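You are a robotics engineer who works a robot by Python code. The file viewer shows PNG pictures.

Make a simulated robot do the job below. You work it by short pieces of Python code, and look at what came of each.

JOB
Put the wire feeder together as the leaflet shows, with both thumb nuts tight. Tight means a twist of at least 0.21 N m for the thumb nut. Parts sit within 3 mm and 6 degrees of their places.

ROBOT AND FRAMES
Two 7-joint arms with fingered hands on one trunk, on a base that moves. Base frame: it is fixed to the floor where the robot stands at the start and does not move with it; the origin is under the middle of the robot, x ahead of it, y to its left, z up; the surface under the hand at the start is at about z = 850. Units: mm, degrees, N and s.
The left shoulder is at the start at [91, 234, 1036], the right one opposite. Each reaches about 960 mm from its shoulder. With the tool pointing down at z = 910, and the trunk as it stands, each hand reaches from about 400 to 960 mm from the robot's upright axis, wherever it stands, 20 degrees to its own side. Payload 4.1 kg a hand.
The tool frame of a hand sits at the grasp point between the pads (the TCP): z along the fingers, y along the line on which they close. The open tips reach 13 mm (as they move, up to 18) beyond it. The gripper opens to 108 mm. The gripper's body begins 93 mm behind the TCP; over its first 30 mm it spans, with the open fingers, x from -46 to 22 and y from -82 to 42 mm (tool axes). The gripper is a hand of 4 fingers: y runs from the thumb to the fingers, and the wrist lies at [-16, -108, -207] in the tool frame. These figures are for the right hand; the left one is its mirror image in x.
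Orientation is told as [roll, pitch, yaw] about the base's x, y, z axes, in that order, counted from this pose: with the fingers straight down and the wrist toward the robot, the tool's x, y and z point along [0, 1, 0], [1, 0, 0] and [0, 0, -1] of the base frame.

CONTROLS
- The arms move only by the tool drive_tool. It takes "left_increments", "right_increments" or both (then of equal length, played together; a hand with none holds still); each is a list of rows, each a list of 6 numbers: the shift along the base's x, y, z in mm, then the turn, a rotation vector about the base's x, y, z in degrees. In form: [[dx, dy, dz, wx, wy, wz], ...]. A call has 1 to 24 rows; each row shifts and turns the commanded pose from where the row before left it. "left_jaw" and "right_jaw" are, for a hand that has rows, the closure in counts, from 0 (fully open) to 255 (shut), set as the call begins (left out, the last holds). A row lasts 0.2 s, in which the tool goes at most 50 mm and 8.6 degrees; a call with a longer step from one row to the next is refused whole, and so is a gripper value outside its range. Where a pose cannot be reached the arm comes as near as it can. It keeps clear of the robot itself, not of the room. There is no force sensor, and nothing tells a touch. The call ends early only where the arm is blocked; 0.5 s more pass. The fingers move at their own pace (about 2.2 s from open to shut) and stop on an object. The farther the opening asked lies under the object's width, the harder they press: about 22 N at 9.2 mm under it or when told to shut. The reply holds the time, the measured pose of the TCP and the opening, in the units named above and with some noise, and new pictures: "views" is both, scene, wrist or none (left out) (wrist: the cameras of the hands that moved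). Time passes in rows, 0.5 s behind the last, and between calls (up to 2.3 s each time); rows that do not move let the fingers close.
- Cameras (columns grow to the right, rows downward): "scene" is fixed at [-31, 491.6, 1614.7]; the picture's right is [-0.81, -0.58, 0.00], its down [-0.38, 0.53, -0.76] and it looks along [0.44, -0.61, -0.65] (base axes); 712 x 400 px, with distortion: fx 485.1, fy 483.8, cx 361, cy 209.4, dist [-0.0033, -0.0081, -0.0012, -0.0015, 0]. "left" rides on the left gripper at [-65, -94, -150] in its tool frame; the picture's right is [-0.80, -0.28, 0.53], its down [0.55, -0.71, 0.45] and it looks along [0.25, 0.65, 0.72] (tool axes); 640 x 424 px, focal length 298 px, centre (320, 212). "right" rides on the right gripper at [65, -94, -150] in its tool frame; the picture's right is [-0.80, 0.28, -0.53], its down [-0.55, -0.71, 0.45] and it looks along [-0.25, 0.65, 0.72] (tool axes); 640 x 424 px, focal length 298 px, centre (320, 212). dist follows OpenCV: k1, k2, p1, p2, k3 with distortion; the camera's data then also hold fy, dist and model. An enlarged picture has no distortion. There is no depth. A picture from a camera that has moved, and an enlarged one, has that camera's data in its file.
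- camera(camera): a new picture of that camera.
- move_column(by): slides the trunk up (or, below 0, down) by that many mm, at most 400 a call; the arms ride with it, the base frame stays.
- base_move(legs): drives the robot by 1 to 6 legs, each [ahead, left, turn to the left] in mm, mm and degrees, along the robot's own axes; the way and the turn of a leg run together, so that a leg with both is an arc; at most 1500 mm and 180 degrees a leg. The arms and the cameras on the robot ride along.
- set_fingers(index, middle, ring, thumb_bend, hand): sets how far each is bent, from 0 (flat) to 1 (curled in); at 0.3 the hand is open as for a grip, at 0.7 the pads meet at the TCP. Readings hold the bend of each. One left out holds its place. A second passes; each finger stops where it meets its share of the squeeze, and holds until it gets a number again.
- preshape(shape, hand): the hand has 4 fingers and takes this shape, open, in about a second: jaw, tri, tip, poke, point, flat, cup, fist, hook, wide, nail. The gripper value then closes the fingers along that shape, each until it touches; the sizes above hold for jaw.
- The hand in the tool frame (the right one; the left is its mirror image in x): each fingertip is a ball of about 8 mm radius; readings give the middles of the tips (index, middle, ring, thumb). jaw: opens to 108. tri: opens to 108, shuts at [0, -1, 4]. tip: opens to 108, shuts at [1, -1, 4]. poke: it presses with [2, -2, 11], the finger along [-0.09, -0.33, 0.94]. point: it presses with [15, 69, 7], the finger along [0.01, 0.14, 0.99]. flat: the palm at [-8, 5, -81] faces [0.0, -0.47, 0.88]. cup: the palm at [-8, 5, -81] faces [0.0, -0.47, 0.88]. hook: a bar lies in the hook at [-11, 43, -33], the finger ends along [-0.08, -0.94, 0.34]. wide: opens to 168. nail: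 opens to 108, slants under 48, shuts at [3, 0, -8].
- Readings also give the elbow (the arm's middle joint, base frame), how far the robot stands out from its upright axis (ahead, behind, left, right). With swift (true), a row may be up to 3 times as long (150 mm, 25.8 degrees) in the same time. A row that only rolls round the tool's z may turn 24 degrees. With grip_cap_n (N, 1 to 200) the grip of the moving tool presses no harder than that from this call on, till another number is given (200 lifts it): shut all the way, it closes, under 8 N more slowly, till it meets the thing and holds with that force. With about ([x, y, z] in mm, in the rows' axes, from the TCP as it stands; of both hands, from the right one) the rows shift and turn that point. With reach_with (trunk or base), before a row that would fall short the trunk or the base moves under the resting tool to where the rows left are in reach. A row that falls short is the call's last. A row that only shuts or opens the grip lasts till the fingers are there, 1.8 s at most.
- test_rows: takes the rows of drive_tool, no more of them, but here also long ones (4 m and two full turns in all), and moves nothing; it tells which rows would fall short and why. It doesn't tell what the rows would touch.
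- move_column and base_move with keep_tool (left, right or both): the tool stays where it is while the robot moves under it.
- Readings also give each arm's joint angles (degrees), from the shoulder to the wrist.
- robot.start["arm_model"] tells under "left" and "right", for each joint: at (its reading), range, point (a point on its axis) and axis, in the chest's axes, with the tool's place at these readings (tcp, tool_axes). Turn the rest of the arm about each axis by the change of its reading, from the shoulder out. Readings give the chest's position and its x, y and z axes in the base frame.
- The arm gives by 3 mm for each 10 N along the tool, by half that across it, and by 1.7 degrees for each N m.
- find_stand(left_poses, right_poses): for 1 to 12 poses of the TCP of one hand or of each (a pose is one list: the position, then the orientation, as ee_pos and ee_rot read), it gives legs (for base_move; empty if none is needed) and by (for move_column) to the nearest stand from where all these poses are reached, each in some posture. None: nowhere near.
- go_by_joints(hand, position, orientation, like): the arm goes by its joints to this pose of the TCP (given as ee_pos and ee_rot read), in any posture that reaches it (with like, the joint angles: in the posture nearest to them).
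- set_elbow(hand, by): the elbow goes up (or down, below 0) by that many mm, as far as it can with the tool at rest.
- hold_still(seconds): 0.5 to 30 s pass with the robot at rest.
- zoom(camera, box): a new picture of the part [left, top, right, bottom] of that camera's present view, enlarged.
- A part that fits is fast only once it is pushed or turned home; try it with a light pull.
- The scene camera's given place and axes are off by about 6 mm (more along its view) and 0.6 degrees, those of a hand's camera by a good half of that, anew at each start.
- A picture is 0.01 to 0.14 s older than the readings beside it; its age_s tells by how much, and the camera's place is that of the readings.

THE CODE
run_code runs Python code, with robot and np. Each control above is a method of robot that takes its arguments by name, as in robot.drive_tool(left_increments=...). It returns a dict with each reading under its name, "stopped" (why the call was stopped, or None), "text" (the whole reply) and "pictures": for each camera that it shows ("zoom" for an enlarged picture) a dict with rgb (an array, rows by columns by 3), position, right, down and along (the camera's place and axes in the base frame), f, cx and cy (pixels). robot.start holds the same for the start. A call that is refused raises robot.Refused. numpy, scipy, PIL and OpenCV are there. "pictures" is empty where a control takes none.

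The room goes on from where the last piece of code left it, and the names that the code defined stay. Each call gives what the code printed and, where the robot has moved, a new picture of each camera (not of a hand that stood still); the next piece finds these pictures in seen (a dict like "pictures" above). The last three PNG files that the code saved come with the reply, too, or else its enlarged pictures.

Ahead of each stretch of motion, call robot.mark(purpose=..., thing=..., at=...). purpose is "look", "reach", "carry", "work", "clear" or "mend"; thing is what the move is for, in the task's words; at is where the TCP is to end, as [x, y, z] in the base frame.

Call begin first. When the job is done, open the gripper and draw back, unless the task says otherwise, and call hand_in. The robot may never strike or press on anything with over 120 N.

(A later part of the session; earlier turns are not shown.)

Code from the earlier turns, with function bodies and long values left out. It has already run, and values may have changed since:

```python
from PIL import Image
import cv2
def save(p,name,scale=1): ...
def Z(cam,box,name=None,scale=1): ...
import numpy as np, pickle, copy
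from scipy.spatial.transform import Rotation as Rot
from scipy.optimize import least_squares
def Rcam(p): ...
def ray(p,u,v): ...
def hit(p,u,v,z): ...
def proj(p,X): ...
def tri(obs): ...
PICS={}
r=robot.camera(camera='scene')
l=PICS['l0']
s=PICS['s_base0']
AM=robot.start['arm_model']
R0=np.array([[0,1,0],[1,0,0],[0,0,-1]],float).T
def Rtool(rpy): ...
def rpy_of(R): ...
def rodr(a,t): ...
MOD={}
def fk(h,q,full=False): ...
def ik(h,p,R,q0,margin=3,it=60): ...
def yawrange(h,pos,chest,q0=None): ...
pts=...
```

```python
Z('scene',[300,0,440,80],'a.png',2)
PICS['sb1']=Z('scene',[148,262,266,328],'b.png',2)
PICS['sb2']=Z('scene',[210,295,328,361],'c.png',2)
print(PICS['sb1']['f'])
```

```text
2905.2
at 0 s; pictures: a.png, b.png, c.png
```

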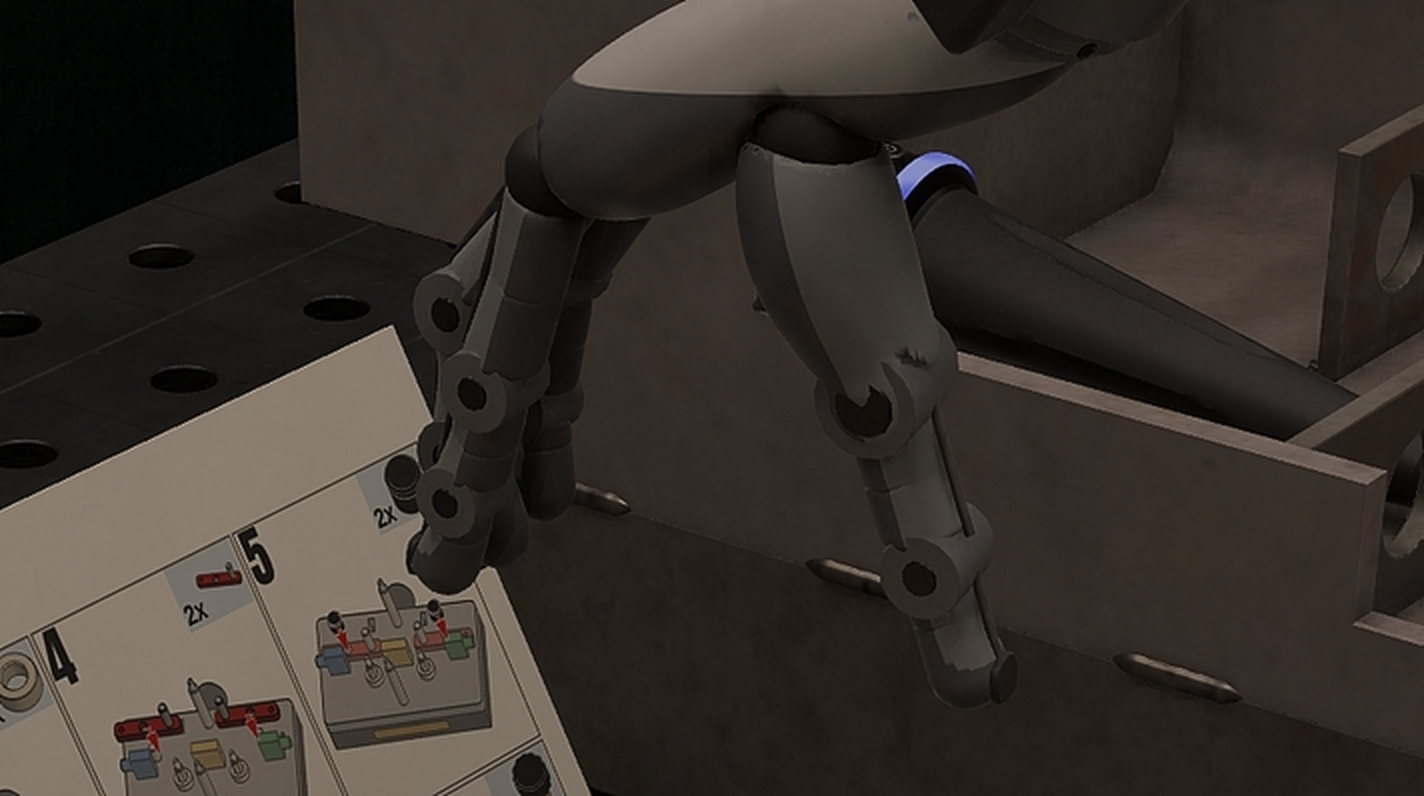

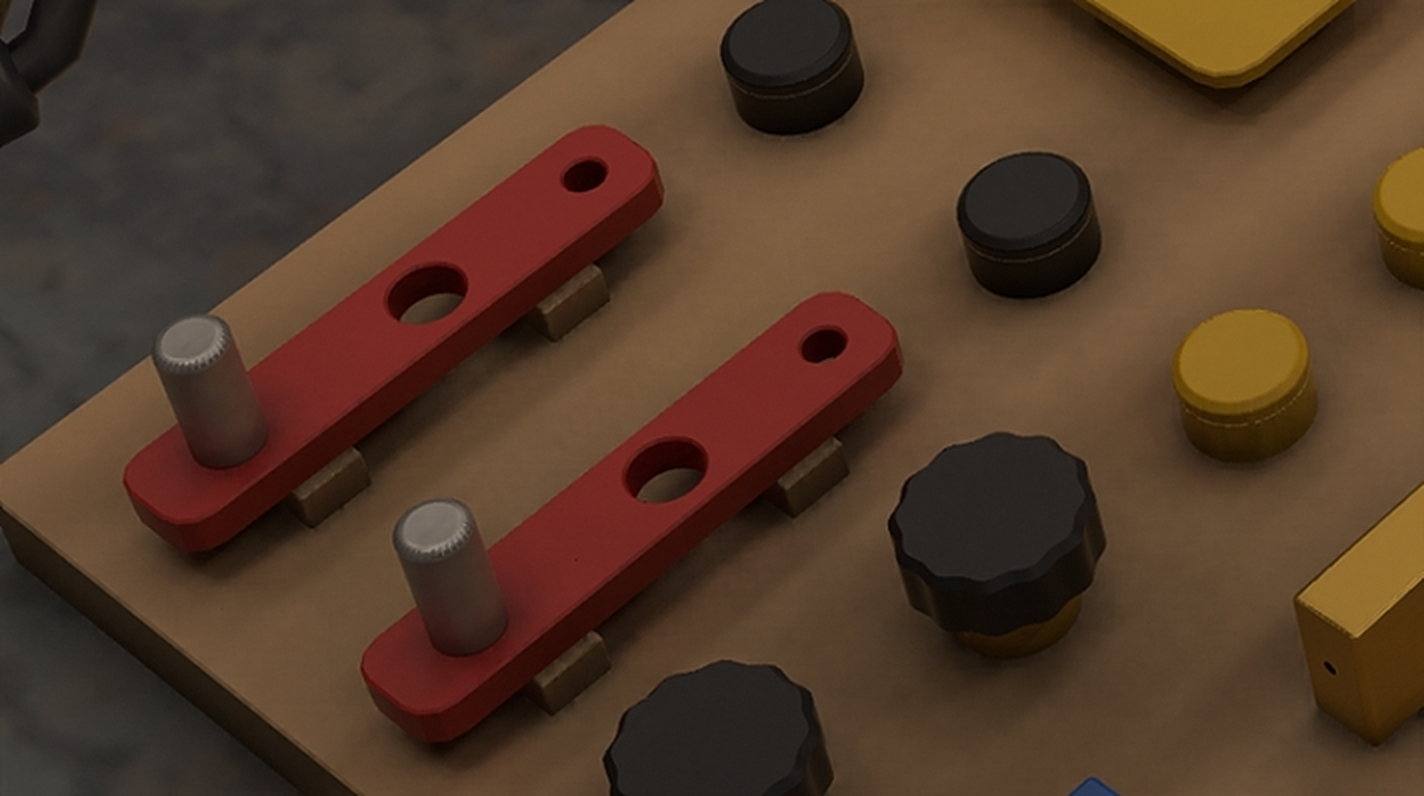

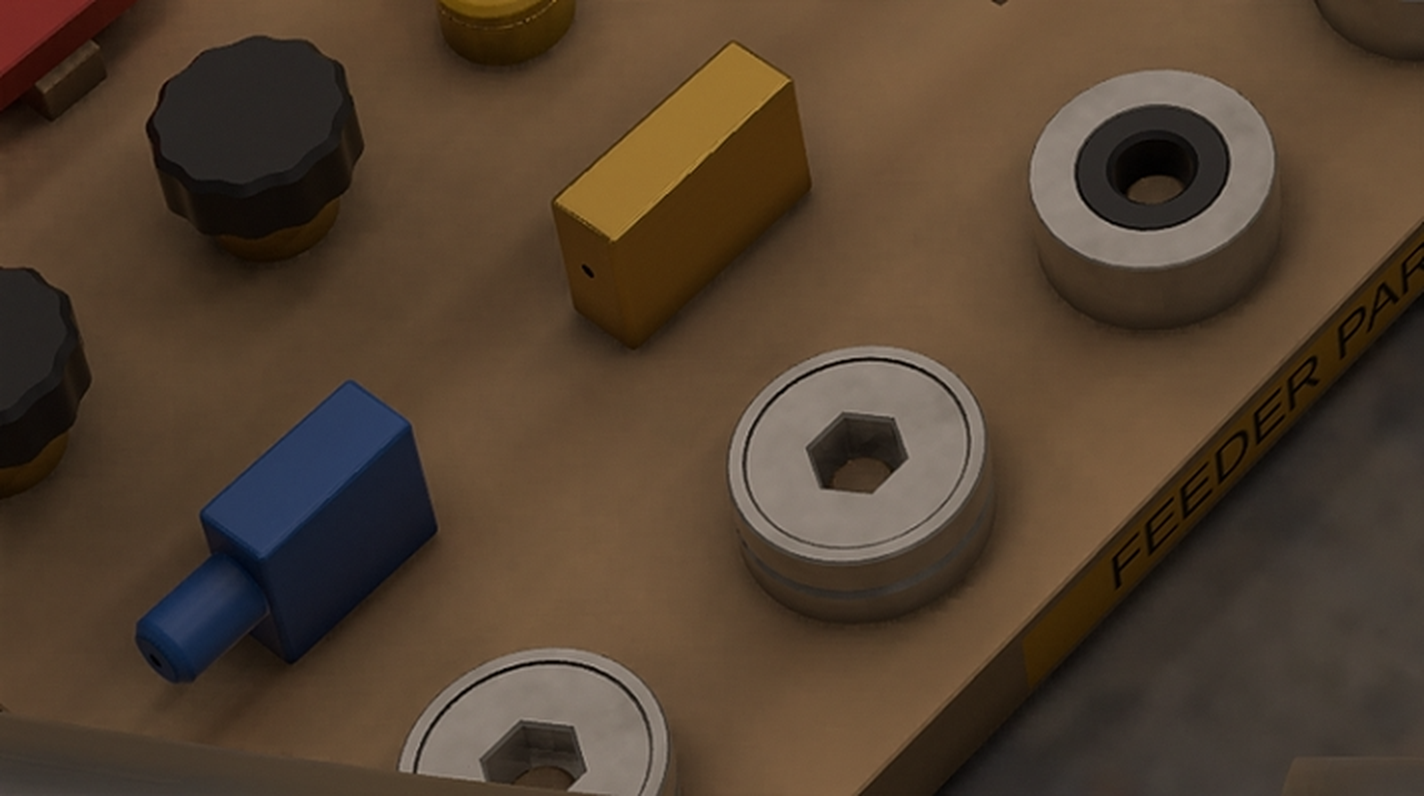

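```python
s=PICS['s_loose0']
for n,a,b,z in [('green',(433,159),(358,103),895),('T1',(1030,274),(903,281),893),('T2',(900,527),(873,613),893)]:
    A=hit(s,a[0]/2,a[1]/2,z);B=hit(s,b[0]/2,b[1]/2,z); print(n,(A+B)/2,np.linalg.norm(B-A),np.degrees(np.arctan2(*(B-A)[[1,0]])))
rng=np.random.default_rng(0)
def feas(h,pos,yaw,chest,hd=0,n=6):
    Rh=Rot.from_euler('z',hd,degrees=True).as_matrix()
    p=Rh.T@(np.array(pos)-np.array(chest)); R=Rh.T@Rtool([0,0,yaw])
    for k in range(n):
        j7=np.clip(-120-yaw*0.9,-160,160)
        q0=np.array([70,45,-45,100,-115,90,j7])+ (rng.normal(size=7)*20 if k else 0)
        q,ok=ik(h,p,R,q0,margin=2)
        if ok and q[5]>0: return np.round(q)
    return None
need={'blueP':((434,217,892),-180),'arm2P':((545,210,885),-180),'arm1P':((604,210,885),0),'blueS':((294,-341,920),-100),'greenS':((481,-376,920),-100),'T1S':((438,-309,920),-10),'T2S':((357,-294,920),-10),'sp2':((372,-26,880),-10),'dr2':((379,228,885),-10),'hexL':((342,-370,920),-10),'hexR':((425,-386,920),-10)}
for chest,hd in [((4,0,1018),0),((4,0,1118),0),((4,80,1018),0),((-60,100,1018),0),((-60,150,1018),0),((-100,200,1018),0),((-100,100,1018),20),((-100,0,1018),25)]:
    print(chest,hd,[n for n,(p,y) in need.items() if feas('right',p,y,chest,hd) is None])
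print(robot.find_stand(right_poses=[list(p)+[0,0,y] for p,y in need.values()])['text'])
```

```text
green [ 586.3  -137.74  895.  ] 28.379953299378293 -11.0141584650702
T1 [ 448.17 -175.4   893.  ] 28.96476834203285 40.4279025293518
T2 [407.13 -89.12 893.  ] 26.440664100630116 113.8654316294522
(4, 0, 1018) 0 ['arm2P', 'blueS', 'T2S']
(4, 0, 1118) 0 ['arm2P', 'blueS', 'T2S', 'hexL']
(4, 80, 1018) 0 ['sp2']
(-60, 100, 1018) 0 ['arm2P']
(-60, 150, 1018) 0 []
(-100, 200, 1018) 0 ['arm2P']
(-100, 100, 1018) 20 ['sp2']
(-100, 0, 1018) 25 []
legs: [[0.0, 75.0, 0.0]]
by: 0.0
at 0 s; pictures: scene
```

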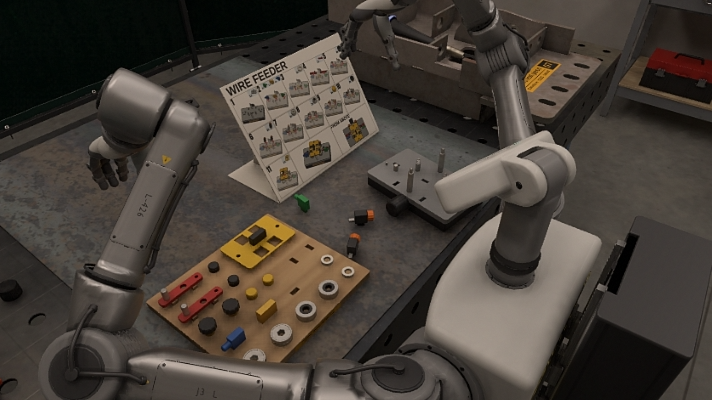

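```python
def yr2(pos,chest,y0=-90):
    q=feas('right',pos,y0,chest)
    if q is None: return None
    p=np.array(pos)-np.array(chest); out=[]
    for sg in (-1,1):
        qq=q.copy(); y=y0
        while abs(y-y0)<220:
            q2,ok=ik('right',p,Rtool([0,0,y+sg*10]),qq,margin=2)
            if not ok or np.abs(q2-qq).max()>45: break
            qq=q2;y+=sg*10
        out.append(y)
    return out
pts={'blueP':(434,217,892),'arm2':(545,210,885),'arm2up':(545,210,950),'arm1':(604,210,885),'blueS':(294,-341,920),'greenS':(481,-376,920),'hexR':(425,-386,945),'hexRup':(425,-386,1010),'T1S':(438,-309,920),'T2':(407,-89,880),'T1':(448,-175,880),'sp2':(372,-26,880),'pr1':(374,34,885),'guard':(577,18,900)}
for chest in [(-60,150,1018),(-60,150,1090),(-40,150,1050),(-70,130,1018)]:
    print(chest,{n:yr2(p,chest) for n,p in pts.items()})
```

```text
(-60, 150, 1018) {'blueP': [-310, 70], 'arm2': [-130, 50], 'arm2up': [-110, 50], 'arm1': [-100, 40], 'blueS': [-90, -10], 'greenS': [-310, -10], 'hexR': [-310, -10], 'hexRup': [-140, -10], 'T1S': [-310, 0], 'T2': [-310, 40], 'T1': [-310, 20], 'sp2': [-300, 50], 'pr1': [-300, 60], 'guard': [-310, 40]}
(-60, 150, 1090) {'blueP': [-310, 70], 'arm2': [-310, 50], 'arm2up': [-140, 50], 'arm1': [-100, 50], 'blueS': [-310, -10], 'greenS': [-310, -10], 'hexR': [-310, -10], 'hexRup': [-310, -10], 'T1S': [-310, 0], 'T2': [-310, 40], 'T1': [-310, 20], 'sp2': [-300, -10], 'pr1': [-290, 60], 'guard': [-310, 40]}
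(-40, 150, 1050) {'blueP': [-310, 70], 'arm2': [-310, 50], 'arm2up': [-310, 50], 'arm1': [-110, 50], 'blueS': [-310, -10], 'greenS': [-310, -10], 'hexR': [-310, -10], 'hexRup': [-160, -10], 'T1S': [-310, 0], 'T2': [-310, 40], 'T1': [-310, 20], 'sp2': [-300, -30], 'pr1': [-290, 0], 'guard': [-310, 40]}
(-70, 130, 1018) {'blueP': [-310, 70], 'arm2': [-110, 50], 'arm2up': [-100, 50], 'arm1': [-90, 40], 'blueS': [-90, 0], 'greenS': [-310, 0], 'hexR': [-310, -10], 'hexRup': [-150, -10], 'T1S': [-310, 0], 'T2': [-310, 40], 'T1': [-310, 20], 'sp2': [-300, 50], 'pr1': [-300, 60], 'guard': [-310, 40]}
at 0 s; pictures: none, as the robot has not moved
```

```python
VIEWS=[]   # every standing pose: dict(id, state, tiles)
def tiles(cam,boxes):
    out=[]
    for b in boxes:
        z=dict(Z(cam,b)); z['cam']=cam; out.append(z)
    return out
def grid(W,H,nx,ny,x0=0,y0=0):
    return [[x0+i*W//nx,y0+j*H//ny,x0+(i+1)*W//nx,y0+(j+1)*H//ny] for j in range(ny) for i in range(nx)]
def mosaic(cam,box,k=4):
    # one big pinhole picture of the box at k times, stitched from enlarged tiles
    W,H=(712,400) if cam=='scene' else (640,424)
    tw,th=W/k,H/k; nx=int(np.ceil((box[2]-box[0])/(tw*0.94))); ny=int(np.ceil((box[3]-box[1])/(th*0.94)))
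    ts=[]
    for j in range(ny):
        for i in range(nx):
            x=int(round(box[0]+(i*(box[2]-box[0]-tw)/max(nx-1,1) if nx>1 else 0))); y=int(round(box[1]+(j*(box[3]-box[1]-th)/max(ny-1,1) if ny>1 else 0)))
            x=min(max(x,0),int(W-tw)); y=min(max(y,0),int(H-th))
            ts.append(Z(cam,[x,y,x+int(tw),y+int(th)]))
    f=ts[0]['f']; f0=485.1 if cam=='scene' else 298.; c0=(361,209.4) if cam=='scene' else (320,212); s=f/f0
    cx=(c0[0]-box[0])*s; cy=(c0[1]-box[1])*s; w=int((box[2]-box[0])*s); h=int((box[3]-box[1])*s)
    acc=np.zeros((h,w,3),np.float32); wt=np.zeros((h,w),np.float32)
    for t in ts:
        a=f/t['f']; M=np.array([[a,0,cx-a*t['cx']+(a-1)*0.5],[0,a,cy-a*t['cy']+(a-1)*0.5]])
        im=cv2.warpAffine(t['rgb'].astype(np.float32),M,(w,h),flags=cv2.INTER_CUBIC,borderMode=cv2.BORDER_REPLICATE)
        m=np.zeros(t['rgb'].shape[:2],np.float32); m[2:-2,2:-2]=1; m=cv2.warpAffine(m,M,(w,h))
        acc+=im*m[...,None]; wt+=m
    p={k_:ts[0][k_] for k_ in ('position','right','down','along','age_s')}; p.update(f=f,cx=cx,cy=cy,cam=cam,rgb=np.clip(acc/np.maximum(wt,1e-3)[...,None],0,255).astype(np.uint8))
    return p
import time
t=time.time()
V={}
V['r0']=mosaic('right',[0,106,320,424],4)
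V['l0']=mosaic('left',[380,230,640,424],4)
V['s0']=mosaic('scene',[140,130,480,365],6)
print(time.time()-t,[(k,v['rgb'].shape,v['f']) for k,v in V.items()])
robot.mark(purpose='reach',thing='green guide',at=[586,-138,885])
r=robot.base_move(legs=[[-48,150,0]]); print(r['text'])
r=robot.preshape(shape='tip',hand='right'); print(r['text'])
```

```text
34.04948425292969 [('r0', (1270, 1278, 3), 1190.4), ('l0', (774, 1038, 3), 1190.4), ('s0', (1411, 2041, 3), 2912.8)]
time_s: 1.8
left_ee_pos: [599.0, 339.8, 1102.0]
left_ee_rot: [0.0, 0.1, 0.0]
left_opening: 107.6
left_shape: jaw
left_bend: [0.3, 0.3, 0.3, 0.3]
left_fingertips: [[-8.6, 61.0, 4.0], [9.6, 61.1, 4.4], [27.5, 62.3, -0.1], [6.9, -60.9, 2.4]]
left_joint angles: [80.7, 48.8, -29.2, 108.6, 65.8, -115.6, 59.7]
left_elbow: [378.6, 573.6, 1066.6]
right_ee_pos: [454.5, -147.5, 1200.9]
right_ee_rot: [-0.1, 0.1, -0.1]
right_opening: 107.7
right_shape: jaw
right_bend: [0.3, 0.3, 0.3, 0.3]
right_fingertips: [[9.0, 61.1, 3.3], [-9.5, 62.0, 4.7], [-28.1, 62.6, 0.3], [-6.5, -60.8, 1.9]]
right_joint angles: [93.7, 76.9, -30.1, 94.5, -92.7, 113.4, -141.8]
right_elbow: [245.4, -381.5, 1176.7]
trunk travel left (down, up): [-525.0, 415.0]
robot x, y, heading: [-49.2, 148.6, -0.2]
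stands out: [729.0, 289.0, 502.0, 609.0]
chest position: [-43.9, 149.2, 1018.7]
chest axes: [[1.0, -0.0013, -0.0038], [0.0013, 1.0, -0.0002], [0.0038, 0.0002, 1.0]]
time_s: 2.7
left_ee_pos: [598.2, 337.7, 1100.9]
left_ee_rot: [0.1, 0.2, 0.0]
left_opening: 107.6
left_shape: jaw
left_bend: [0.3, 0.3, 0.3, 0.3]
left_fingertips: [[-8.6, 61.0, 4.0], [9.6, 61.1, 4.4], [27.5, 62.3, -0.1], [6.9, -60.9, 2.4]]
left_joint angles: [80.7, 48.7, -29.2, 108.6, 65.8, -115.6, 59.7]
left_elbow: [379.8, 570.8, 1064.8]
right_ee_pos: [456.1, -151.5, 1199.1]
right_ee_rot: [0.0, 0.1, -0.1]
right_opening: 99.9
right_shape: tip
right_bend: [0.31, 0.92, 0.92, 0.31]
right_fingertips: [[0.2, 61.5, 3.6], [-9.8, -4.0, -49.0], [-27.4, -7.2, -54.2], [-6.5, -60.8, 1.9]]
right_joint angles: [93.7, 76.9, -30.1, 94.5, -92.8, 113.4, -141.8]
right_elbow: [247.1, -380.1, 1173.3]
trunk travel left (down, up): [-525.0, 415.0]
robot x, y, heading: [-49.1, 148.4, -0.2]
stands out: [729.0, 289.0, 501.0, 610.0]
chest position: [-43.5, 148.7, 1018.4]
chest axes: [[1.0, -0.0017, -0.0041], [0.0017, 1.0, 0.0006], [0.0041, -0.0006, 1.0]]
at 3 s; pictures: scene, right, left, 053_zoom.png, 054_zoom.png, 055_zoom.png
```

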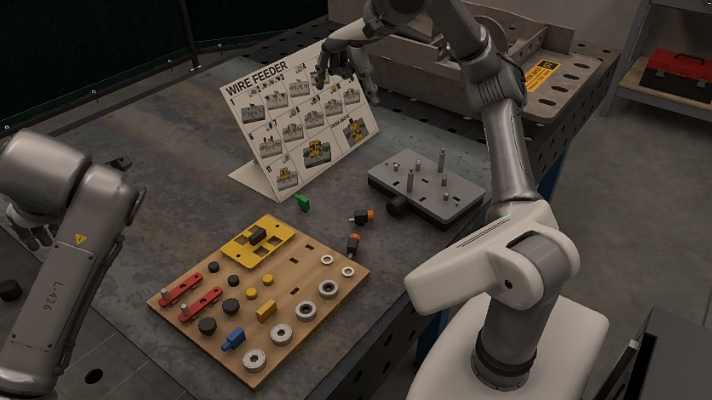

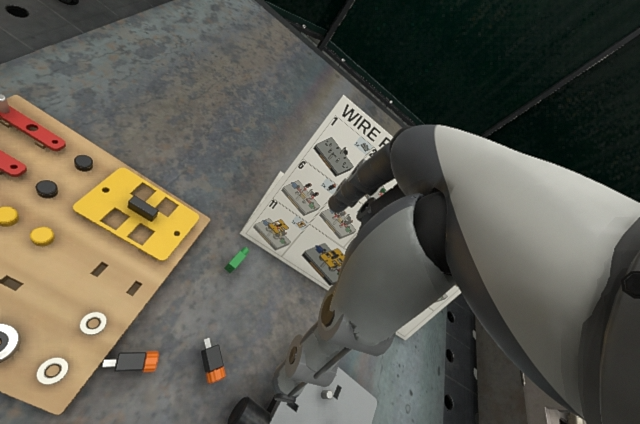

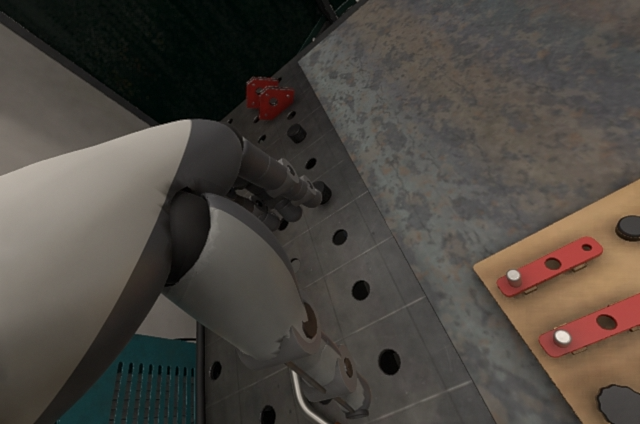

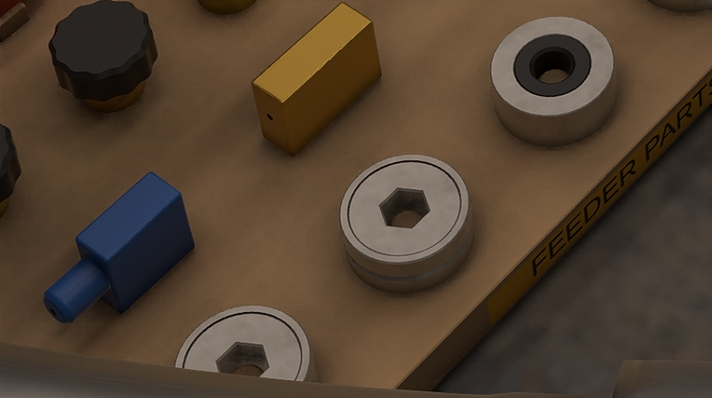

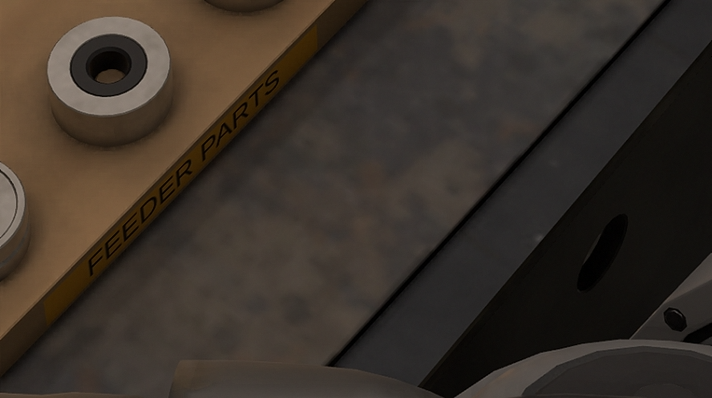

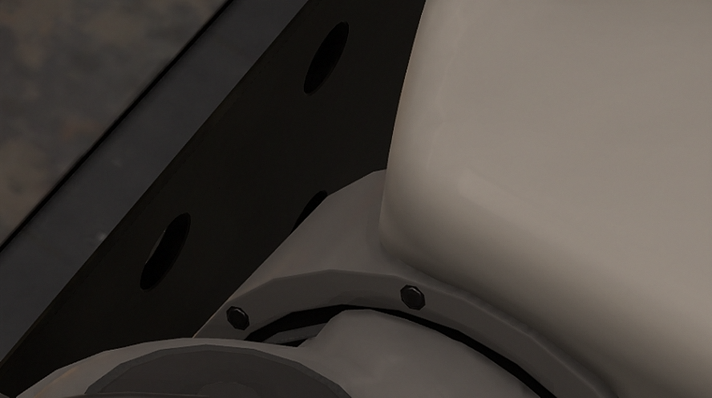

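```python
V['s1']=mosaic('scene',[140,135,495,395],6)
V['r1']=mosaic('right',[0,90,390,424],4)
def crop(p,X,half,name=None,size=None):
    c=proj(p,X)[0]; d=(np.array(X)-p['position'])@np.array(p['along']); hp=half*p['f']/d
    return sub(p,[c[0]-hp,c[1]-hp,c[0]+hp,c[1]+hp],size or 700,name)
def sub(p,box,w=1000,name=None):
    a=w/(box[2]-box[0]); h=int((box[3]-box[1])*a)
    # continuous pixel coords: pixel i covers [i,i+1)
    M=np.array([[a,0,-a*box[0]+(a-1)*0.5],[0,a,-a*box[1]+(a-1)*0.5]])
    q=dict(p); q['rgb']=cv2.warpAffine(p['rgb'],M,(w,h),flags=cv2.INTER_CUBIC); q['f']=p['f']*a; q['cx']=(p['cx']-box[0])*a; q['cy']=(p['cy']-box[1])*a
    if name: show(q['rgb'],name)
    return q
def show(im,name='a.png',gamma=0.75):
    im=(255*(np.asarray(im)/255.)**gamma).astype(np.uint8); Image.fromarray(im).save(name)
PICS['A']=sub(V['s1'],[1330,40,2110,600],1170,'a.png')
PICS['B']=sub(V['r1'],[0,0,1556,1334],1167,'b.png')
```

```text
at 10 s; pictures: a.png, b.png
```

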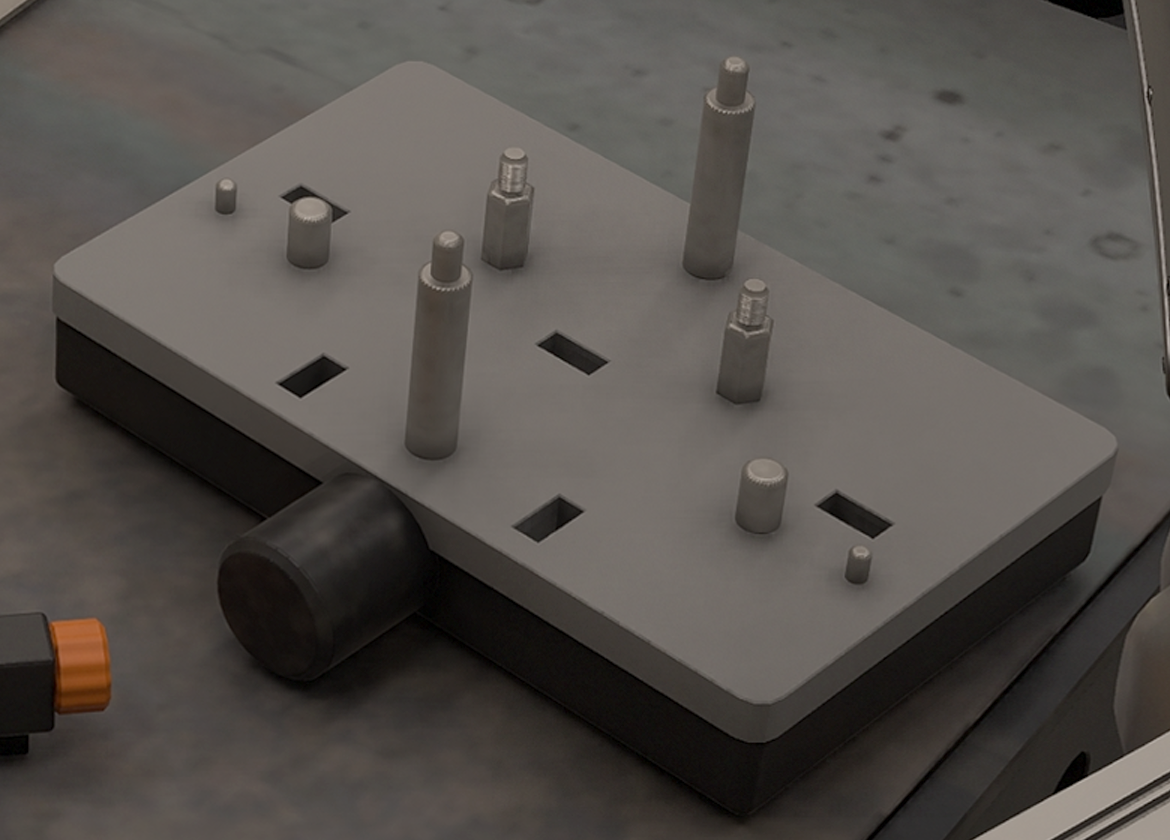

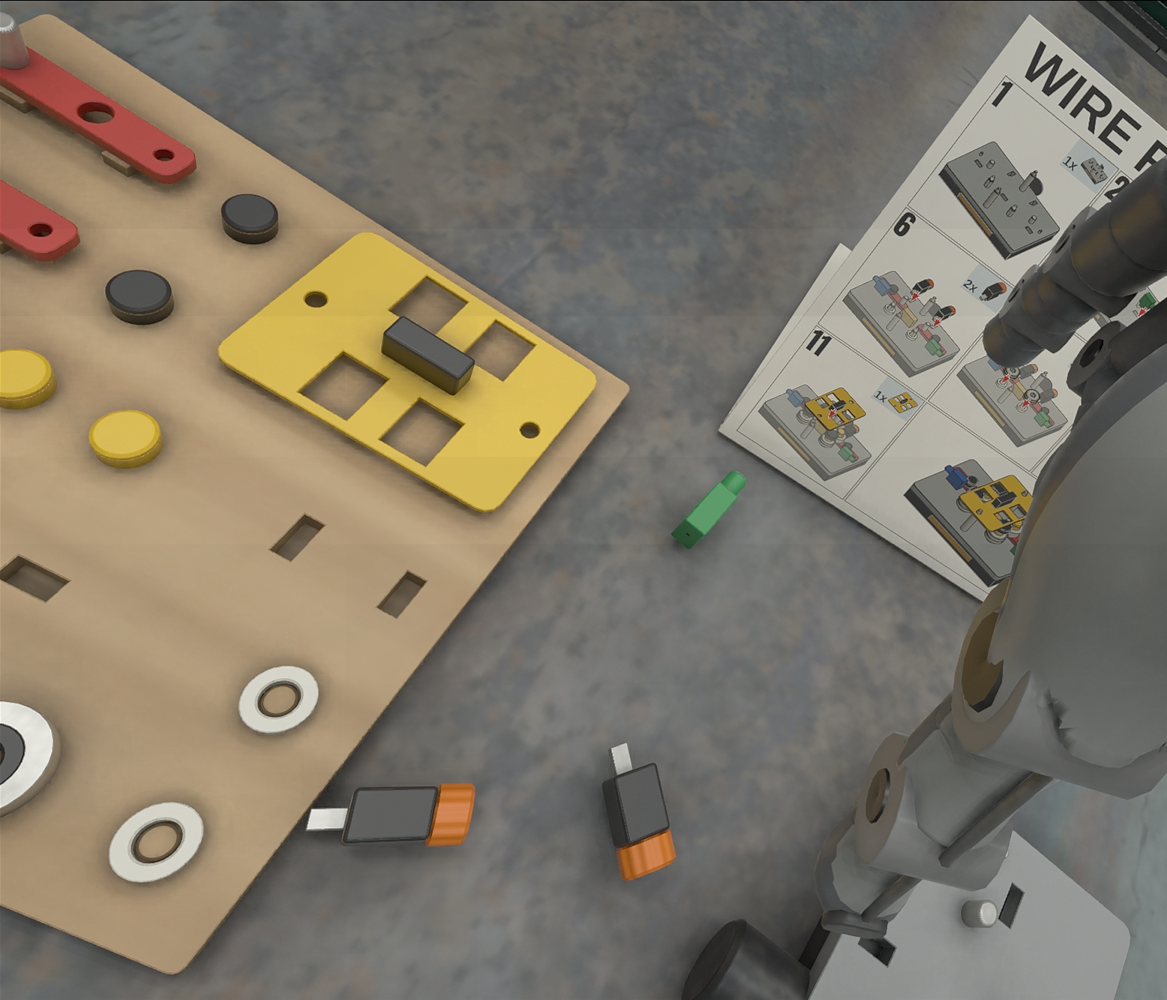

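```python
print({k:V['r1'][k] for k in ('position','along','age_s')})
for i in range(4):
    r=robot.camera(camera='right'); p=r['pictures']['right']; print(p['position'],np.array(p['along'])*100,p['age_s'],[k for k in r.keys()], r['text'])
print(seen['right']['position'])
show(np.zeros((8,8,3)),'a.png')
```

```text
{'position': array([ 362.3,  -84.9, 1350.8]), 'along': array([ 0.65, -0.25, -0.72]), 'age_s': 0.022}
[ 362.3  -84.9 1350.8] [ 64.87 -24.95 -71.9 ] 0.044 ['stopped', 'text', 'taken', 'pictures'] taken
[ 362.3  -84.9 1350.8] [ 64.87 -24.95 -71.91] 0.03 ['stopped', 'text', 'taken', 'pictures'] taken
[ 362.3  -84.9 1350.8] [ 64.86 -24.95 -71.91] 0.03 ['stopped', 'text', 'taken', 'pictures'] taken
[ 362.3  -84.9 1350.8] [ 64.87 -24.94 -71.91] 0.03 ['stopped', 'text', 'taken', 'pictures'] taken
[ 362.2  -84.9 1350.8]
at 12 s; pictures: a.png
```

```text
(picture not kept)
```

```python
LOG=[]
MNT_t=np.array([65.,-94,-150]); 
_M=np.array([[-0.80,0.28,-0.53],[-0.55,-0.71,0.45],[-0.25,0.65,0.72]]).T
# mount from the start readings
MNT_R=Rtool(robot.start['right_ee_rot']).T@Rcam(robot.start['pictures']['right'])
def toolpose(p):
    R=Rcam(p)@MNT_R.T; return np.array(p['position'])-R@MNT_t,R
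ST={}
def sense(r=None):
    p=robot.camera(camera='right')['pictures']['right']
    ST['cam']=p; ST['p'],ST['R']=toolpose(p)
    if r is not None:
        ST['r']=r; LOG.append((np.array(r['right_ee_pos']),np.array(r['right_ee_rot']),np.array(p['position']),Rcam(p),r['right_opening'],r['right_fingertips'],r['right_shape']))
    return ST['p'],ST['R']
sense(); CMD={'p':ST['p'].copy(),'R':ST['R'].copy(),'yaw':0.0}
def Rz(a): return Rot.from_euler('z',a,degrees=True).as_matrix()
def report(r):
    print('t',r['time_s'],'stop',r['stopped'],'| tcp',ST['p'],'rpy',rpy_of(ST['R']),'| cmd-diff',ST['p']-CMD['p'],Rot.from_matrix(ST['R']@CMD['R'].T).as_rotvec(degrees=True),'| open',r['right_opening'],'tips',r['right_fingertips'][0],r['right_fingertips'][3],'q',np.round(r['right_joint angles']))
def rows_from(poses):
    rows=[];p=CMD['p'];R=CMD['R']
    for pp,RR in poses:
        rows.append([float(x) for x in np.r_[pp-p,Rot.from_matrix(RR@R.T).as_rotvec(degrees=True)]]);p,R=pp,RR
    return rows
def run(poses,yaw=None,quiet=False,**kw):
    r=None
    for i in range(0,len(poses),24):
        ch=poses[i:i+24]; rows=rows_from(ch)
        r=robot.drive_tool(right_increments=rows,**(kw if i==0 else {}))
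        CMD['p'],CMD['R']=ch[-1][0].copy(),ch[-1][1].copy()
        if r['stopped']: print('STOPPED',r['text']); break
    if yaw is not None: CMD['yaw']=yaw
    sense(r)
    if not quiet: report(r)
    return r
def tiltof(R,yaw): return Rot.from_matrix(Rz(-yaw)@R@R0.T).as_rotvec(degrees=True)
def Rof(yaw,tilt=(0,0,0)): return Rz(yaw)@Rot.from_rotvec(np.array(tilt,float),degrees=True).as_matrix()@R0
def plan(way,yaw=None,tilt=(0,0,0),v=42,w=8.0,rs=(0.0,1.0),round_=25,nmin=1):
    # smooth path from the commanded pose through the waypoints; the turn is spread over the share rs of the way
    yaw=CMD['yaw'] if yaw is None else yaw
    P=[CMD['p']]+[np.array(x,float) for x in way]; D=[P[0]]
    for i in range(1,len(P)-1):
        a,b,c=P[i-1],P[i],P[i+1]; la,lc=np.linalg.norm(b-a),np.linalg.norm(c-b)
        s0=b+(a-b)/max(la,1e-6)*min(round_,la*0.5); s1=b+(c-b)/max(lc,1e-6)*min(round_,lc*0.5)
        D+=[(1-t)**2*s0+2*t*(1-t)*b+t*t*s1 for t in np.linspace(0,1,9)]
    D=np.array(D+[P[-1]]); L=np.r_[0,np.cumsum(np.linalg.norm(np.diff(D,axis=0),axis=1))]; tot=max(L[-1],1e-6)
    u=np.linspace(0,1,401); X=np.c_[[np.interp(u*tot,L,D[:,k]) for k in range(3)]].T
    g=np.clip((u-rs[0])/(rs[1]-rs[0]),0,1); t0=tiltof(CMD['R'],CMD['yaw']); t1=np.array(tilt,float)
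    ang=np.hypot(yaw-CMD['yaw'],np.linalg.norm(t1-t0))
    c=np.r_[0,np.cumsum(np.maximum(np.diff(u)*tot/v,np.diff(g)*ang/w)+1e-9)]; T=c[-1]
    n=max(int(np.ceil(T+(1.2 if T>1.5 else 0))),nmin); wts=np.ones(n)
    if T>1.5: wts[0]=wts[-1]=0.4
    cs=np.cumsum(wts)/wts.sum()*T; out=[]
    for x in cs:
        uu=np.interp(x,c,u); gg=np.interp(uu,u,g)
        out.append((np.array([np.interp(uu,u,X[:,k]) for k in range(3)]),Rof(CMD['yaw']+(yaw-CMD['yaw'])*gg,t0+(t1-t0)*gg)))
    return out,yaw
def test(poses):
    rows=rows_from(poses)
    if len(rows)>24: rows=rows_from(poses[1::2]+([poses[-1]] if len(poses)%2 else []))
    return robot.test_rows(right_increments=rows)['text']
def go(way,yaw=None,tilt=(0,0,0),v=42,w=8.0,rs=(0,1),round_=25,nmin=1,quiet=False,**kw):
    poses,yaw=plan(way,yaw,tilt,v,w,rs,round_,nmin); return run(poses,yaw,quiet,**kw)
poses,y=plan([[586,-138,960]],-101); print(len(poses),test(poses))
robot.mark(purpose='reach',thing='green guide',at=[586,-138,960])
r=go([[586,-138,960]],-101,right_jaw=160)
V['r2']=mosaic('right',[0,0,400,424],4)
PICS['B']=sub(V['r2'],[0,0,1596,1692],1064,'b.png')
```

```text
14 every row is in reach
right fingertips at the last pose, as now bent (base frame): [[574.0, -196.0, 958.0], [576.0, -130.0, 1011.0], [560.0, -123.0, 1021.0], [590.0, -75.0, 959.0]]
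t 18.4 stop None | tcp [ 585.6  -137.52  960.66] rpy [  -0.16    0.07 -100.92] | cmd-diff [-0.4   0.48  0.66] [0.1  0.14 0.08] | open 38.5 tips [-0.6, 26.9, 4.4] [-2.5, -27.8, 2.9] q [ 114.   54. -106.   76.  -84.  109.  -46.]
at 18 s; pictures: scene, right, b.png
```

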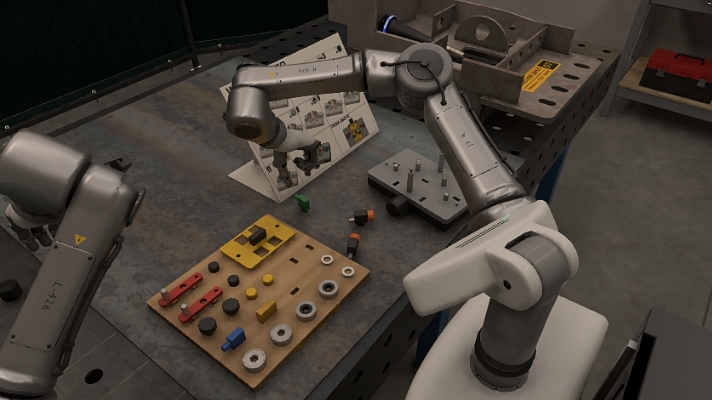

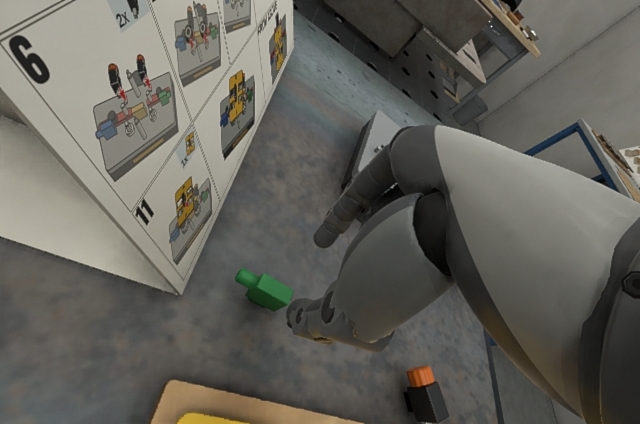

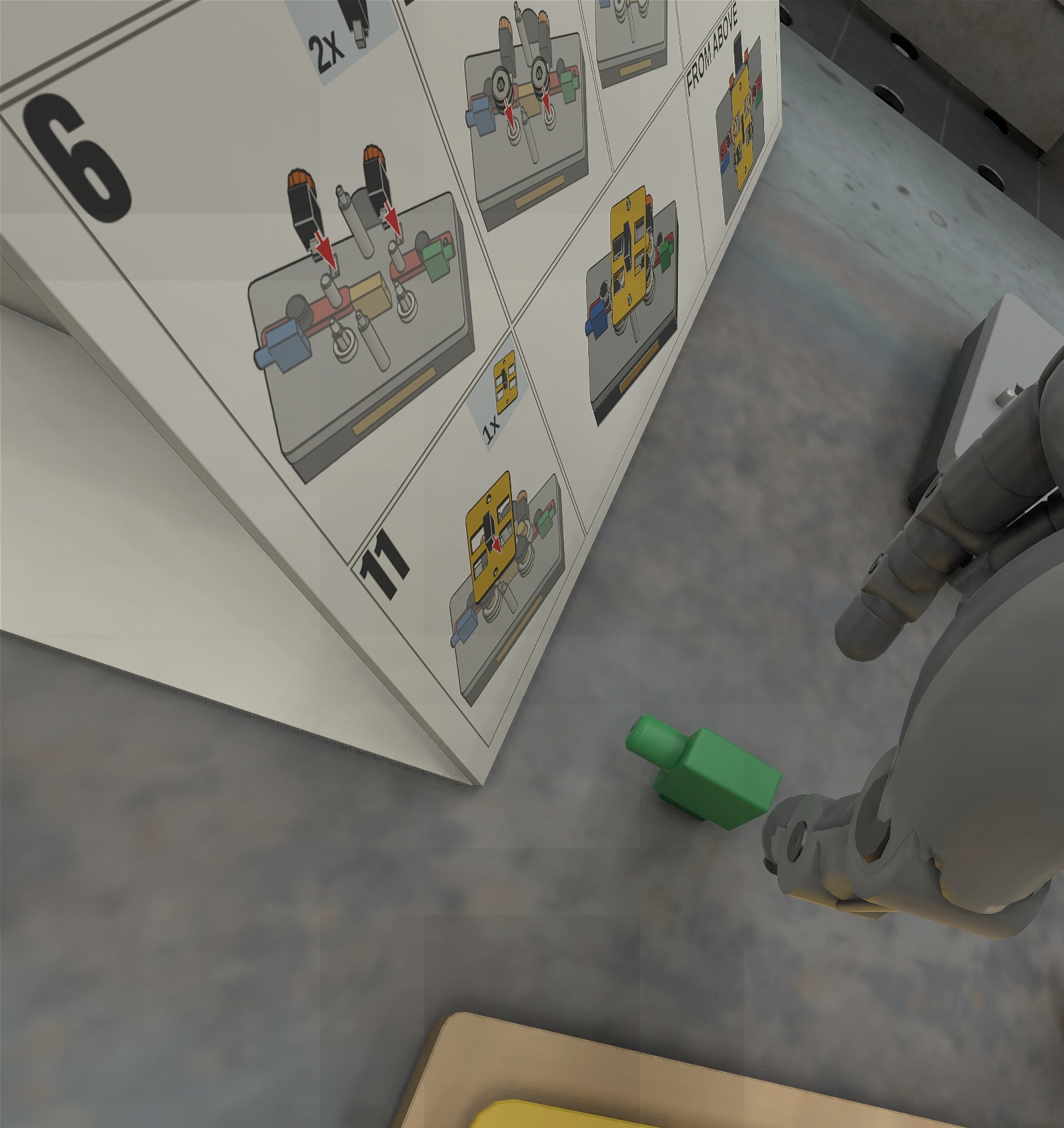

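```python
print(ST['r']['right_elbow'],ST['r']['chest position'])
CAL={'right':np.zeros(6),'left':np.zeros(6),'scene':np.zeros(6)}
def C(p,cal=None):
    # picture with corrected camera pose
    c=(cal or CAL)[p['cam']]; R=Rcam(p); q=dict(p)
    q['position']=np.array(p['position'])+R@c[:3]; R2=R@Rot.from_rotvec(c[3:],degrees=True).as_matrix()
    q['right'],q['down'],q['along']=R2.T; return q
def rays(p,uv):
    uv=np.atleast_2d(uv); d=np.c_[(uv[:,0]-p['cx'])/p['f'],(uv[:,1]-p['cy'])/p['f'],np.ones(len(uv))]@Rcam(p).T
    return np.array(p['position'],float),d
def hitpl(p,uv,o,n):
    c,d=rays(p,uv); return c+d*(((np.array(o)-c)@n)/(d@n))[:,None]
def ortho(p,o,ex,ey,nx,ny,res):
    gx,gy=np.meshgrid((np.arange(nx)+.5)*res,(np.arange(ny)+.5)*res)
    X=np.array(o)+gx.reshape(-1,1)*np.array(ex)+gy.reshape(-1,1)*np.array(ey)
    uv=proj(p,X)-0.5; dep=(X-p['position'])@np.array(p['along']); uv[dep<10]=-100
    im=p['rgb']; sc=res*p['f']/np.median(np.abs(dep))
    if sc>1.3: im=cv2.GaussianBlur(im,(0,0),sc*0.4)
    return cv2.remap(im,uv[:,0].reshape(ny,nx).astype(np.float32),uv[:,1].reshape(ny,nx).astype(np.float32),cv2.INTER_LINEAR)
def hp(im,s1=1.2,s2=8):
    g=np.log(im.astype(np.float32).mean(2)+8); return cv2.GaussianBlur(g,(0,0),s1)-cv2.GaussianBlur(g,(0,0),s2)
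def match(pa,pb,o,ex,ey,nx,ny,res,half=28,srch=24,step=28,thr=0.7,ok=None):
    A=ortho(C(pa),o,ex,ey,nx,ny,res);B=ortho(C(pb),o,ex,ey,nx,ny,res); a,b=hp(A),hp(B); out=[]
    va=cv2.erode((A.sum(2)>0).astype(np.uint8),np.ones((21,21)));vb=cv2.erode((B.sum(2)>0).astype(np.uint8),np.ones((21,21)))
    for y in range(half+srch,ny-half-srch,step):
        for x in range(half+srch,nx-half-srch,step):
            if not(va[y-half:y+half,x-half:x+half].all() and vb[y-half:y+half,x-half:x+half].all()): continue
            X=np.array(o)+x*res*np.array(ex)+y*res*np.array(ey)
            if ok and not ok(X): continue
            T=a[y-half:y+half,x-half:x+half]; m=cv2.matchTemplate(b[y-half-srch:y+half+srch,x-half-srch:x+half+srch],T,cv2.TM_CCOEFF_NORMED)
            _,mx,_,(i,j)=cv2.minMaxLoc(m)
            if mx<thr or min(i,j)<2 or max(i,j)>2*srch-2: continue
            H=np.array([[m[j,i+1]-2*m[j,i]+m[j,i-1],(m[j+1,i+1]+m[j-1,i-1]-m[j+1,i-1]-m[j-1,i+1])/4],[0,m[j+1,i]-2*m[j,i]+m[j-1,i]]]);H[1,0]=H[0,1]
            ev=np.linalg.eigvalsh(-H)
            if ev[0]<0.2*ev[1] : continue
            d=-np.linalg.solve(H,[(m[j,i+1]-m[j,i-1])/2,(m[j+1,i]-m[j-1,i])/2])
            Y=X+(i+d[0]-srch)*res*np.array(ex)+(j+d[1]-srch)*res*np.array(ey)
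            out.append(np.r_[proj(C(pa),X)[0],proj(C(pb),Y)[0],X,Y-X])
    return np.array(out).reshape(-1,10)
def tabok(X): return not(325<X[0]<655 and -85<X[1]<275) and not (X[0]<540 and X[1]<-240) and not(X[0]>635 and X[1]<-100)
MT={}
for a,b in [('s1','r0'),('s1','r1'),('s1','r2'),('r0','r1'),('r0','r2'),('r1','r2'),('s1','l0'),('r1','l0')]:
    m=match(V[a],V[b],[300,-520,853],[1,0,0],[0,1,0],1100,1700,0.5,ok=tabok); MT[a,b,'table']=m
    print(a,b,len(m),np.median(m[:,7:],0) if len(m) else '',m[:,7:].std(0) if len(m) else '')
# leaflet plane
B1=sub(V['r1'],[0,0,1556,1334],1167)
for n,a,b in [('corner',(719,431),(483,786))]: print(tri([(B1,*a),(PICS['B'],*b)]))
s=V['s1']; print(tri([(B1,1031,15),(dict(seen['scene']),219.5,88)]))
show(np.zeros((8,8,3)),'a.png')
```

```text
[338.9, -244.0, 1224.6] [-44.1, 149.8, 1017.9]
s1 r0 246 [-2.33 -0.1   0.  ] [2.   2.76 0.  ]
s1 r1 332 [-0.2  -0.74  0.  ] [2.42 2.43 0.  ]
s1 r2 83 [-5.31 -8.21  0.  ] [0.87 2.13 0.  ]
r0 r1 263 [-0.13 -1.92  0.  ] [0.67 1.43 0.  ]
r0 r2 138 [-2.67 -6.05  0.  ] [0.32 0.58 0.  ]
r1 r2 99 [-2.37 -4.    0.  ] [0.23 0.43 0.  ]
s1 l0 42 [-7.59 -7.5   0.  ] [0.66 1.44 0.  ]
r1 l0 43 [ -7.53 -10.23   0.  ] [0.26 0.49 0.  ]
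(array([ 646.56, -127.  ,  863.39]), array([1.1, 1.1]))
(array([ 802.72, -130.68, 1116.08]), array([2.22, 2.22]))
at 18 s; pictures: a.png
```

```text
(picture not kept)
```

```python
PL={'table':np.array([853.,0,0]),'leaf':np.array([0.,0,0])}
Lo=np.array([646.5,-127,863.]); Ley=np.array([156.,0,253.]); Ley/=np.linalg.norm(Ley); Lex=np.array([0,-1.,0])
def plane(name,P=None):
    P=(P or PL)[name]
    if name=='leaf':
        R=Rot.from_rotvec(P[1]*Lex+P[2]*Ley,degrees=True).as_matrix(); n=R@np.cross(Lex,Ley); return Lo+n*P[0],n,R@Lex,R@Ley
    return np.array([0,0,P[0]]),np.array([0,0,1.]),np.array([1.,0,0]),np.array([0,1.,0])
def leafm():
    o,n,ex,ey=plane('leaf')
    for a,b in [('s1','r0'),('s1','r1'),('s1','r2'),('r0','r1'),('r0','r2'),('r1','r2')]:
        m=match(V[a],V[b],o-ex*10-ey*10,ex,ey,800,620,0.5,half=22,srch=26,step=22,thr=0.72); MT[a,b,'leaf']=m
        print(a,b,len(m),np.median(m[:,7:],0) if len(m) else '',m[:,7:].std(0) if len(m) else '')
leafm()
def solve():
    cams=['right','scene','left']
    def un(x): return {c:x[6*i:6*i+6] for i,c in enumerate(cams)},{'table':np.r_[x[18],0,0],'leaf':x[19:22]}
    def res(x,det=False):
        cal,P=un(x); out=[];D={}
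        for (a,b,pl),m in MT.items():
            if len(m)==0: continue
            o,n,_,_=plane(pl,P); e=hitpl(C(V[a],cal),m[:,:2],o,n)-hitpl(C(V[b],cal),m[:,2:4],o,n); out.append(e.ravel()/0.3); D[a,b,pl]=(len(m),round(float(np.median(np.linalg.norm(e,axis=1))),2),np.median(e,0))
        for c in cams: out.append(cal[c]/(np.r_[4,4,6,.4,.4,.4]*(1 if c=='scene' else .6))*0.7)
        return D if det else np.concatenate(out)
    x0=np.r_[np.concatenate([CAL[c] for c in cams]),PL['table'][0],PL['leaf']]
    s=least_squares(res,x0,loss='soft_l1'); s=least_squares(res,s.x,loss='cauchy')
    cal,P=un(s.x); CAL.update(cal); PL.update(P); print(CAL,PL); 
    for k,v in res(s.x,True).items(): print(k,v)
    print('sd',np.sqrt(np.diag(np.linalg.inv(s.jac.T@s.jac))))
solve()
```

```text
s1 r0 104 [ 0.11 -3.51  0.18] [0.37 1.23 0.6 ]
s1 r1 91 [ 0.08 -4.91  0.13] [0.3  1.08 0.49]
s1 r2 60 [-1.19 -9.52 -1.94] [0.38 1.21 0.61]
r0 r1 140 [ 0.01 -2.37  0.01] [0.09 0.58 0.14]
r0 r2 91 [-1.58 -7.79 -2.56] [0.78 2.6  1.27]
r1 r2 111 [-1.74 -6.43 -2.83] [0.72 2.69 1.17]
{'right': array([ 2.36,  0.32,  0.93, -0.11, -0.22, -0.31]), 'left': array([ 0.32,  2.92,  8.38, -0.03, -0.53,  0.01]), 'scene': array([  6.31,   1.19, -12.31,   0.21,   0.08,  -0.12])} {'table': array([857.22,   0.  ,   0.  ]), 'leaf': array([ 1.74,  1.91, -1.02])}
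('s1', 'r0', 'table') (246, 0.18, array([ 0.06, -0.1 ,  0.  ]))
('s1', 'r1', 'table') (332, 0.13, array([0.01, 0.03, 0.  ]))
('s1', 'r2', 'table') (83, 0.61, array([-0.19,  0.02,  0.  ]))
('r0', 'r1', 'table') (263, 0.19, array([-0.04,  0.15,  0.  ]))
('r0', 'r2', 'table') (138, 0.86, array([-0.15, -0.19,  0.  ]))
('r1', 'r2', 'table') (99, 0.75, array([-0.24,  0.25,  0.  ]))
('s1', 'l0', 'table') (42, 0.15, array([0.04, 0.09, 0.  ]))
('r1', 'l0', 'table') (43, 0.09, array([-0.01, -0.07,  0.  ]))
('s1', 'r0', 'leaf') (104, 0.18, array([-0.05, -0.01, -0.09]))
('s1', 'r1', 'leaf') (91, 0.21, array([-0.06,  0.11, -0.12]))
('s1', 'r2', 'leaf') (60, 0.36, array([-0.04,  0.11, -0.08]))
('r0', 'r1', 'leaf') (140, 0.1, array([-0.01,  0.06, -0.02]))
('r0', 'r2', 'leaf') (91, 0.46, array([ 0.11, -0.  ,  0.21]))
('r1', 'r2', 'leaf') (111, 0.52, array([ 0.2 , -0.13,  0.35]))
sd [1.94 1.64 2.61 0.01 0.01 0.01 0.3  2.76 2.39 0.01 0.01 0.01 2.25 2.33 2.82 0.2  0.24 0.14 3.64 1.8  0.03 0.03]
at 18 s; pictures: none, as the robot has not moved
```

```python
print(V['r2']['position'],np.array(V['r2']['along'])*100,ST['cam']['position'],np.array(ST['cam']['along'])*100)
p=robot.camera(camera='right')['pictures']['right'];print(p['position'],np.array(p['along'])*100)
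for rr in [Z('right',[0,0,160,106]),Z('right',[240,318,400,424])]: print(rr['f'],rr['cx'],rr['cy'],rr['position'])
def solve2(fs=False,free=[]):
    cams=['right','scene','left']
    def un(x): return {c:x[6*i:6*i+6] for i,c in enumerate(cams)},{'table':np.r_[x[18],0,0],'leaf':x[19:22]}
    def res(x,det=False):
        cal,P=un(x); out=[];D={}; W={}
        for k in V:
            q=C(V[k],cal)
            if k in free: i=free.index(k); q=C(q,{q['cam']:x[28+6*i:34+6*i]})
            if fs:
                j={'right':22,'scene':25,'left':22}[q['cam']]
                q['cx']=q['cx']+x[j+1]*q['f']/1000;q['cy']=q['cy']+x[j+2]*q['f']/1000;q['f']=q['f']*(1+x[j]/1000)
            W[k]=q
        for (a,b,pl),m in MT.items():
            if len(m)==0: continue
            o,n,_,_=plane(pl,P); e=hitpl(W[a],m[:,:2],o,n)-hitpl(W[b],m[:,2:4],o,n); out.append(e.ravel()/0.3); D[a,b,pl]=round(float(np.median(np.linalg.norm(e,axis=1))),2)
        for c in cams: out.append(cal[c]/(np.r_[4,4,6,.4,.4,.4]*(1 if c=='scene' else .6))*0.7)
        out.append(x[22:28]/10); out.append(x[28:]/np.tile([3,3,3,.5,.5,.5],len(free)))
        return D if det else np.concatenate(out)
    x0=np.r_[np.concatenate([CAL[c] for c in cams]),PL['table'][0],PL['leaf'],np.zeros(6+6*len(free))]
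    s=least_squares(res,x0,loss='soft_l1'); print(s.x, list(res(s.x,True).values()))
solve2(True); solve2(False,['r2'])
show(np.zeros((8,8,3)),'a.png')
```

```text
[ 667.6  -57.8 1110.6] [-36.72 -59.16 -71.78] [ 667.6  -57.8 1110.6] [-36.72 -59.16 -71.78]
[ 667.6  -57.8 1110.6] [-36.72 -59.16 -71.78]
1190.4 1280.0 848.0 [ 667.6  -57.8 1110.6]
1190.4 320.0 -424.0 [ 667.6  -57.8 1110.6]
[  3.97   1.4   -2.91   0.    -0.04  -0.27   6.65  -1.79  -5.36   0.06   0.17  -0.13   0.38   3.8    8.46   0.01  -0.18  -0.08 857.22   1.91   1.67  -1.08
   5.43   6.71   0.45  -8.53   1.75  -0.04] [0.13, 0.1, 0.22, 0.12, 0.21, 0.2, 0.13, 0.08, 0.16, 0.15, 0.25, 0.11, 0.22, 0.2]
[  3.98   0.48  -0.02  -0.1   -0.28  -0.3    6.43  -0.67 -12.83   0.2    0.11  -0.14  -0.02   1.94   6.72  -0.07  -0.5    0.02 859.09   3.09   1.7   -1.09
   0.    -0.    -0.     0.    -0.     0.     1.27  -0.27  -1.59   0.13  -0.1    0.04] [0.14, 0.12, 0.16, 0.14, 0.1, 0.13, 0.14, 0.09, 0.14, 0.12, 0.23, 0.07, 0.21, 0.17]
at 18 s; pictures: a.png
```

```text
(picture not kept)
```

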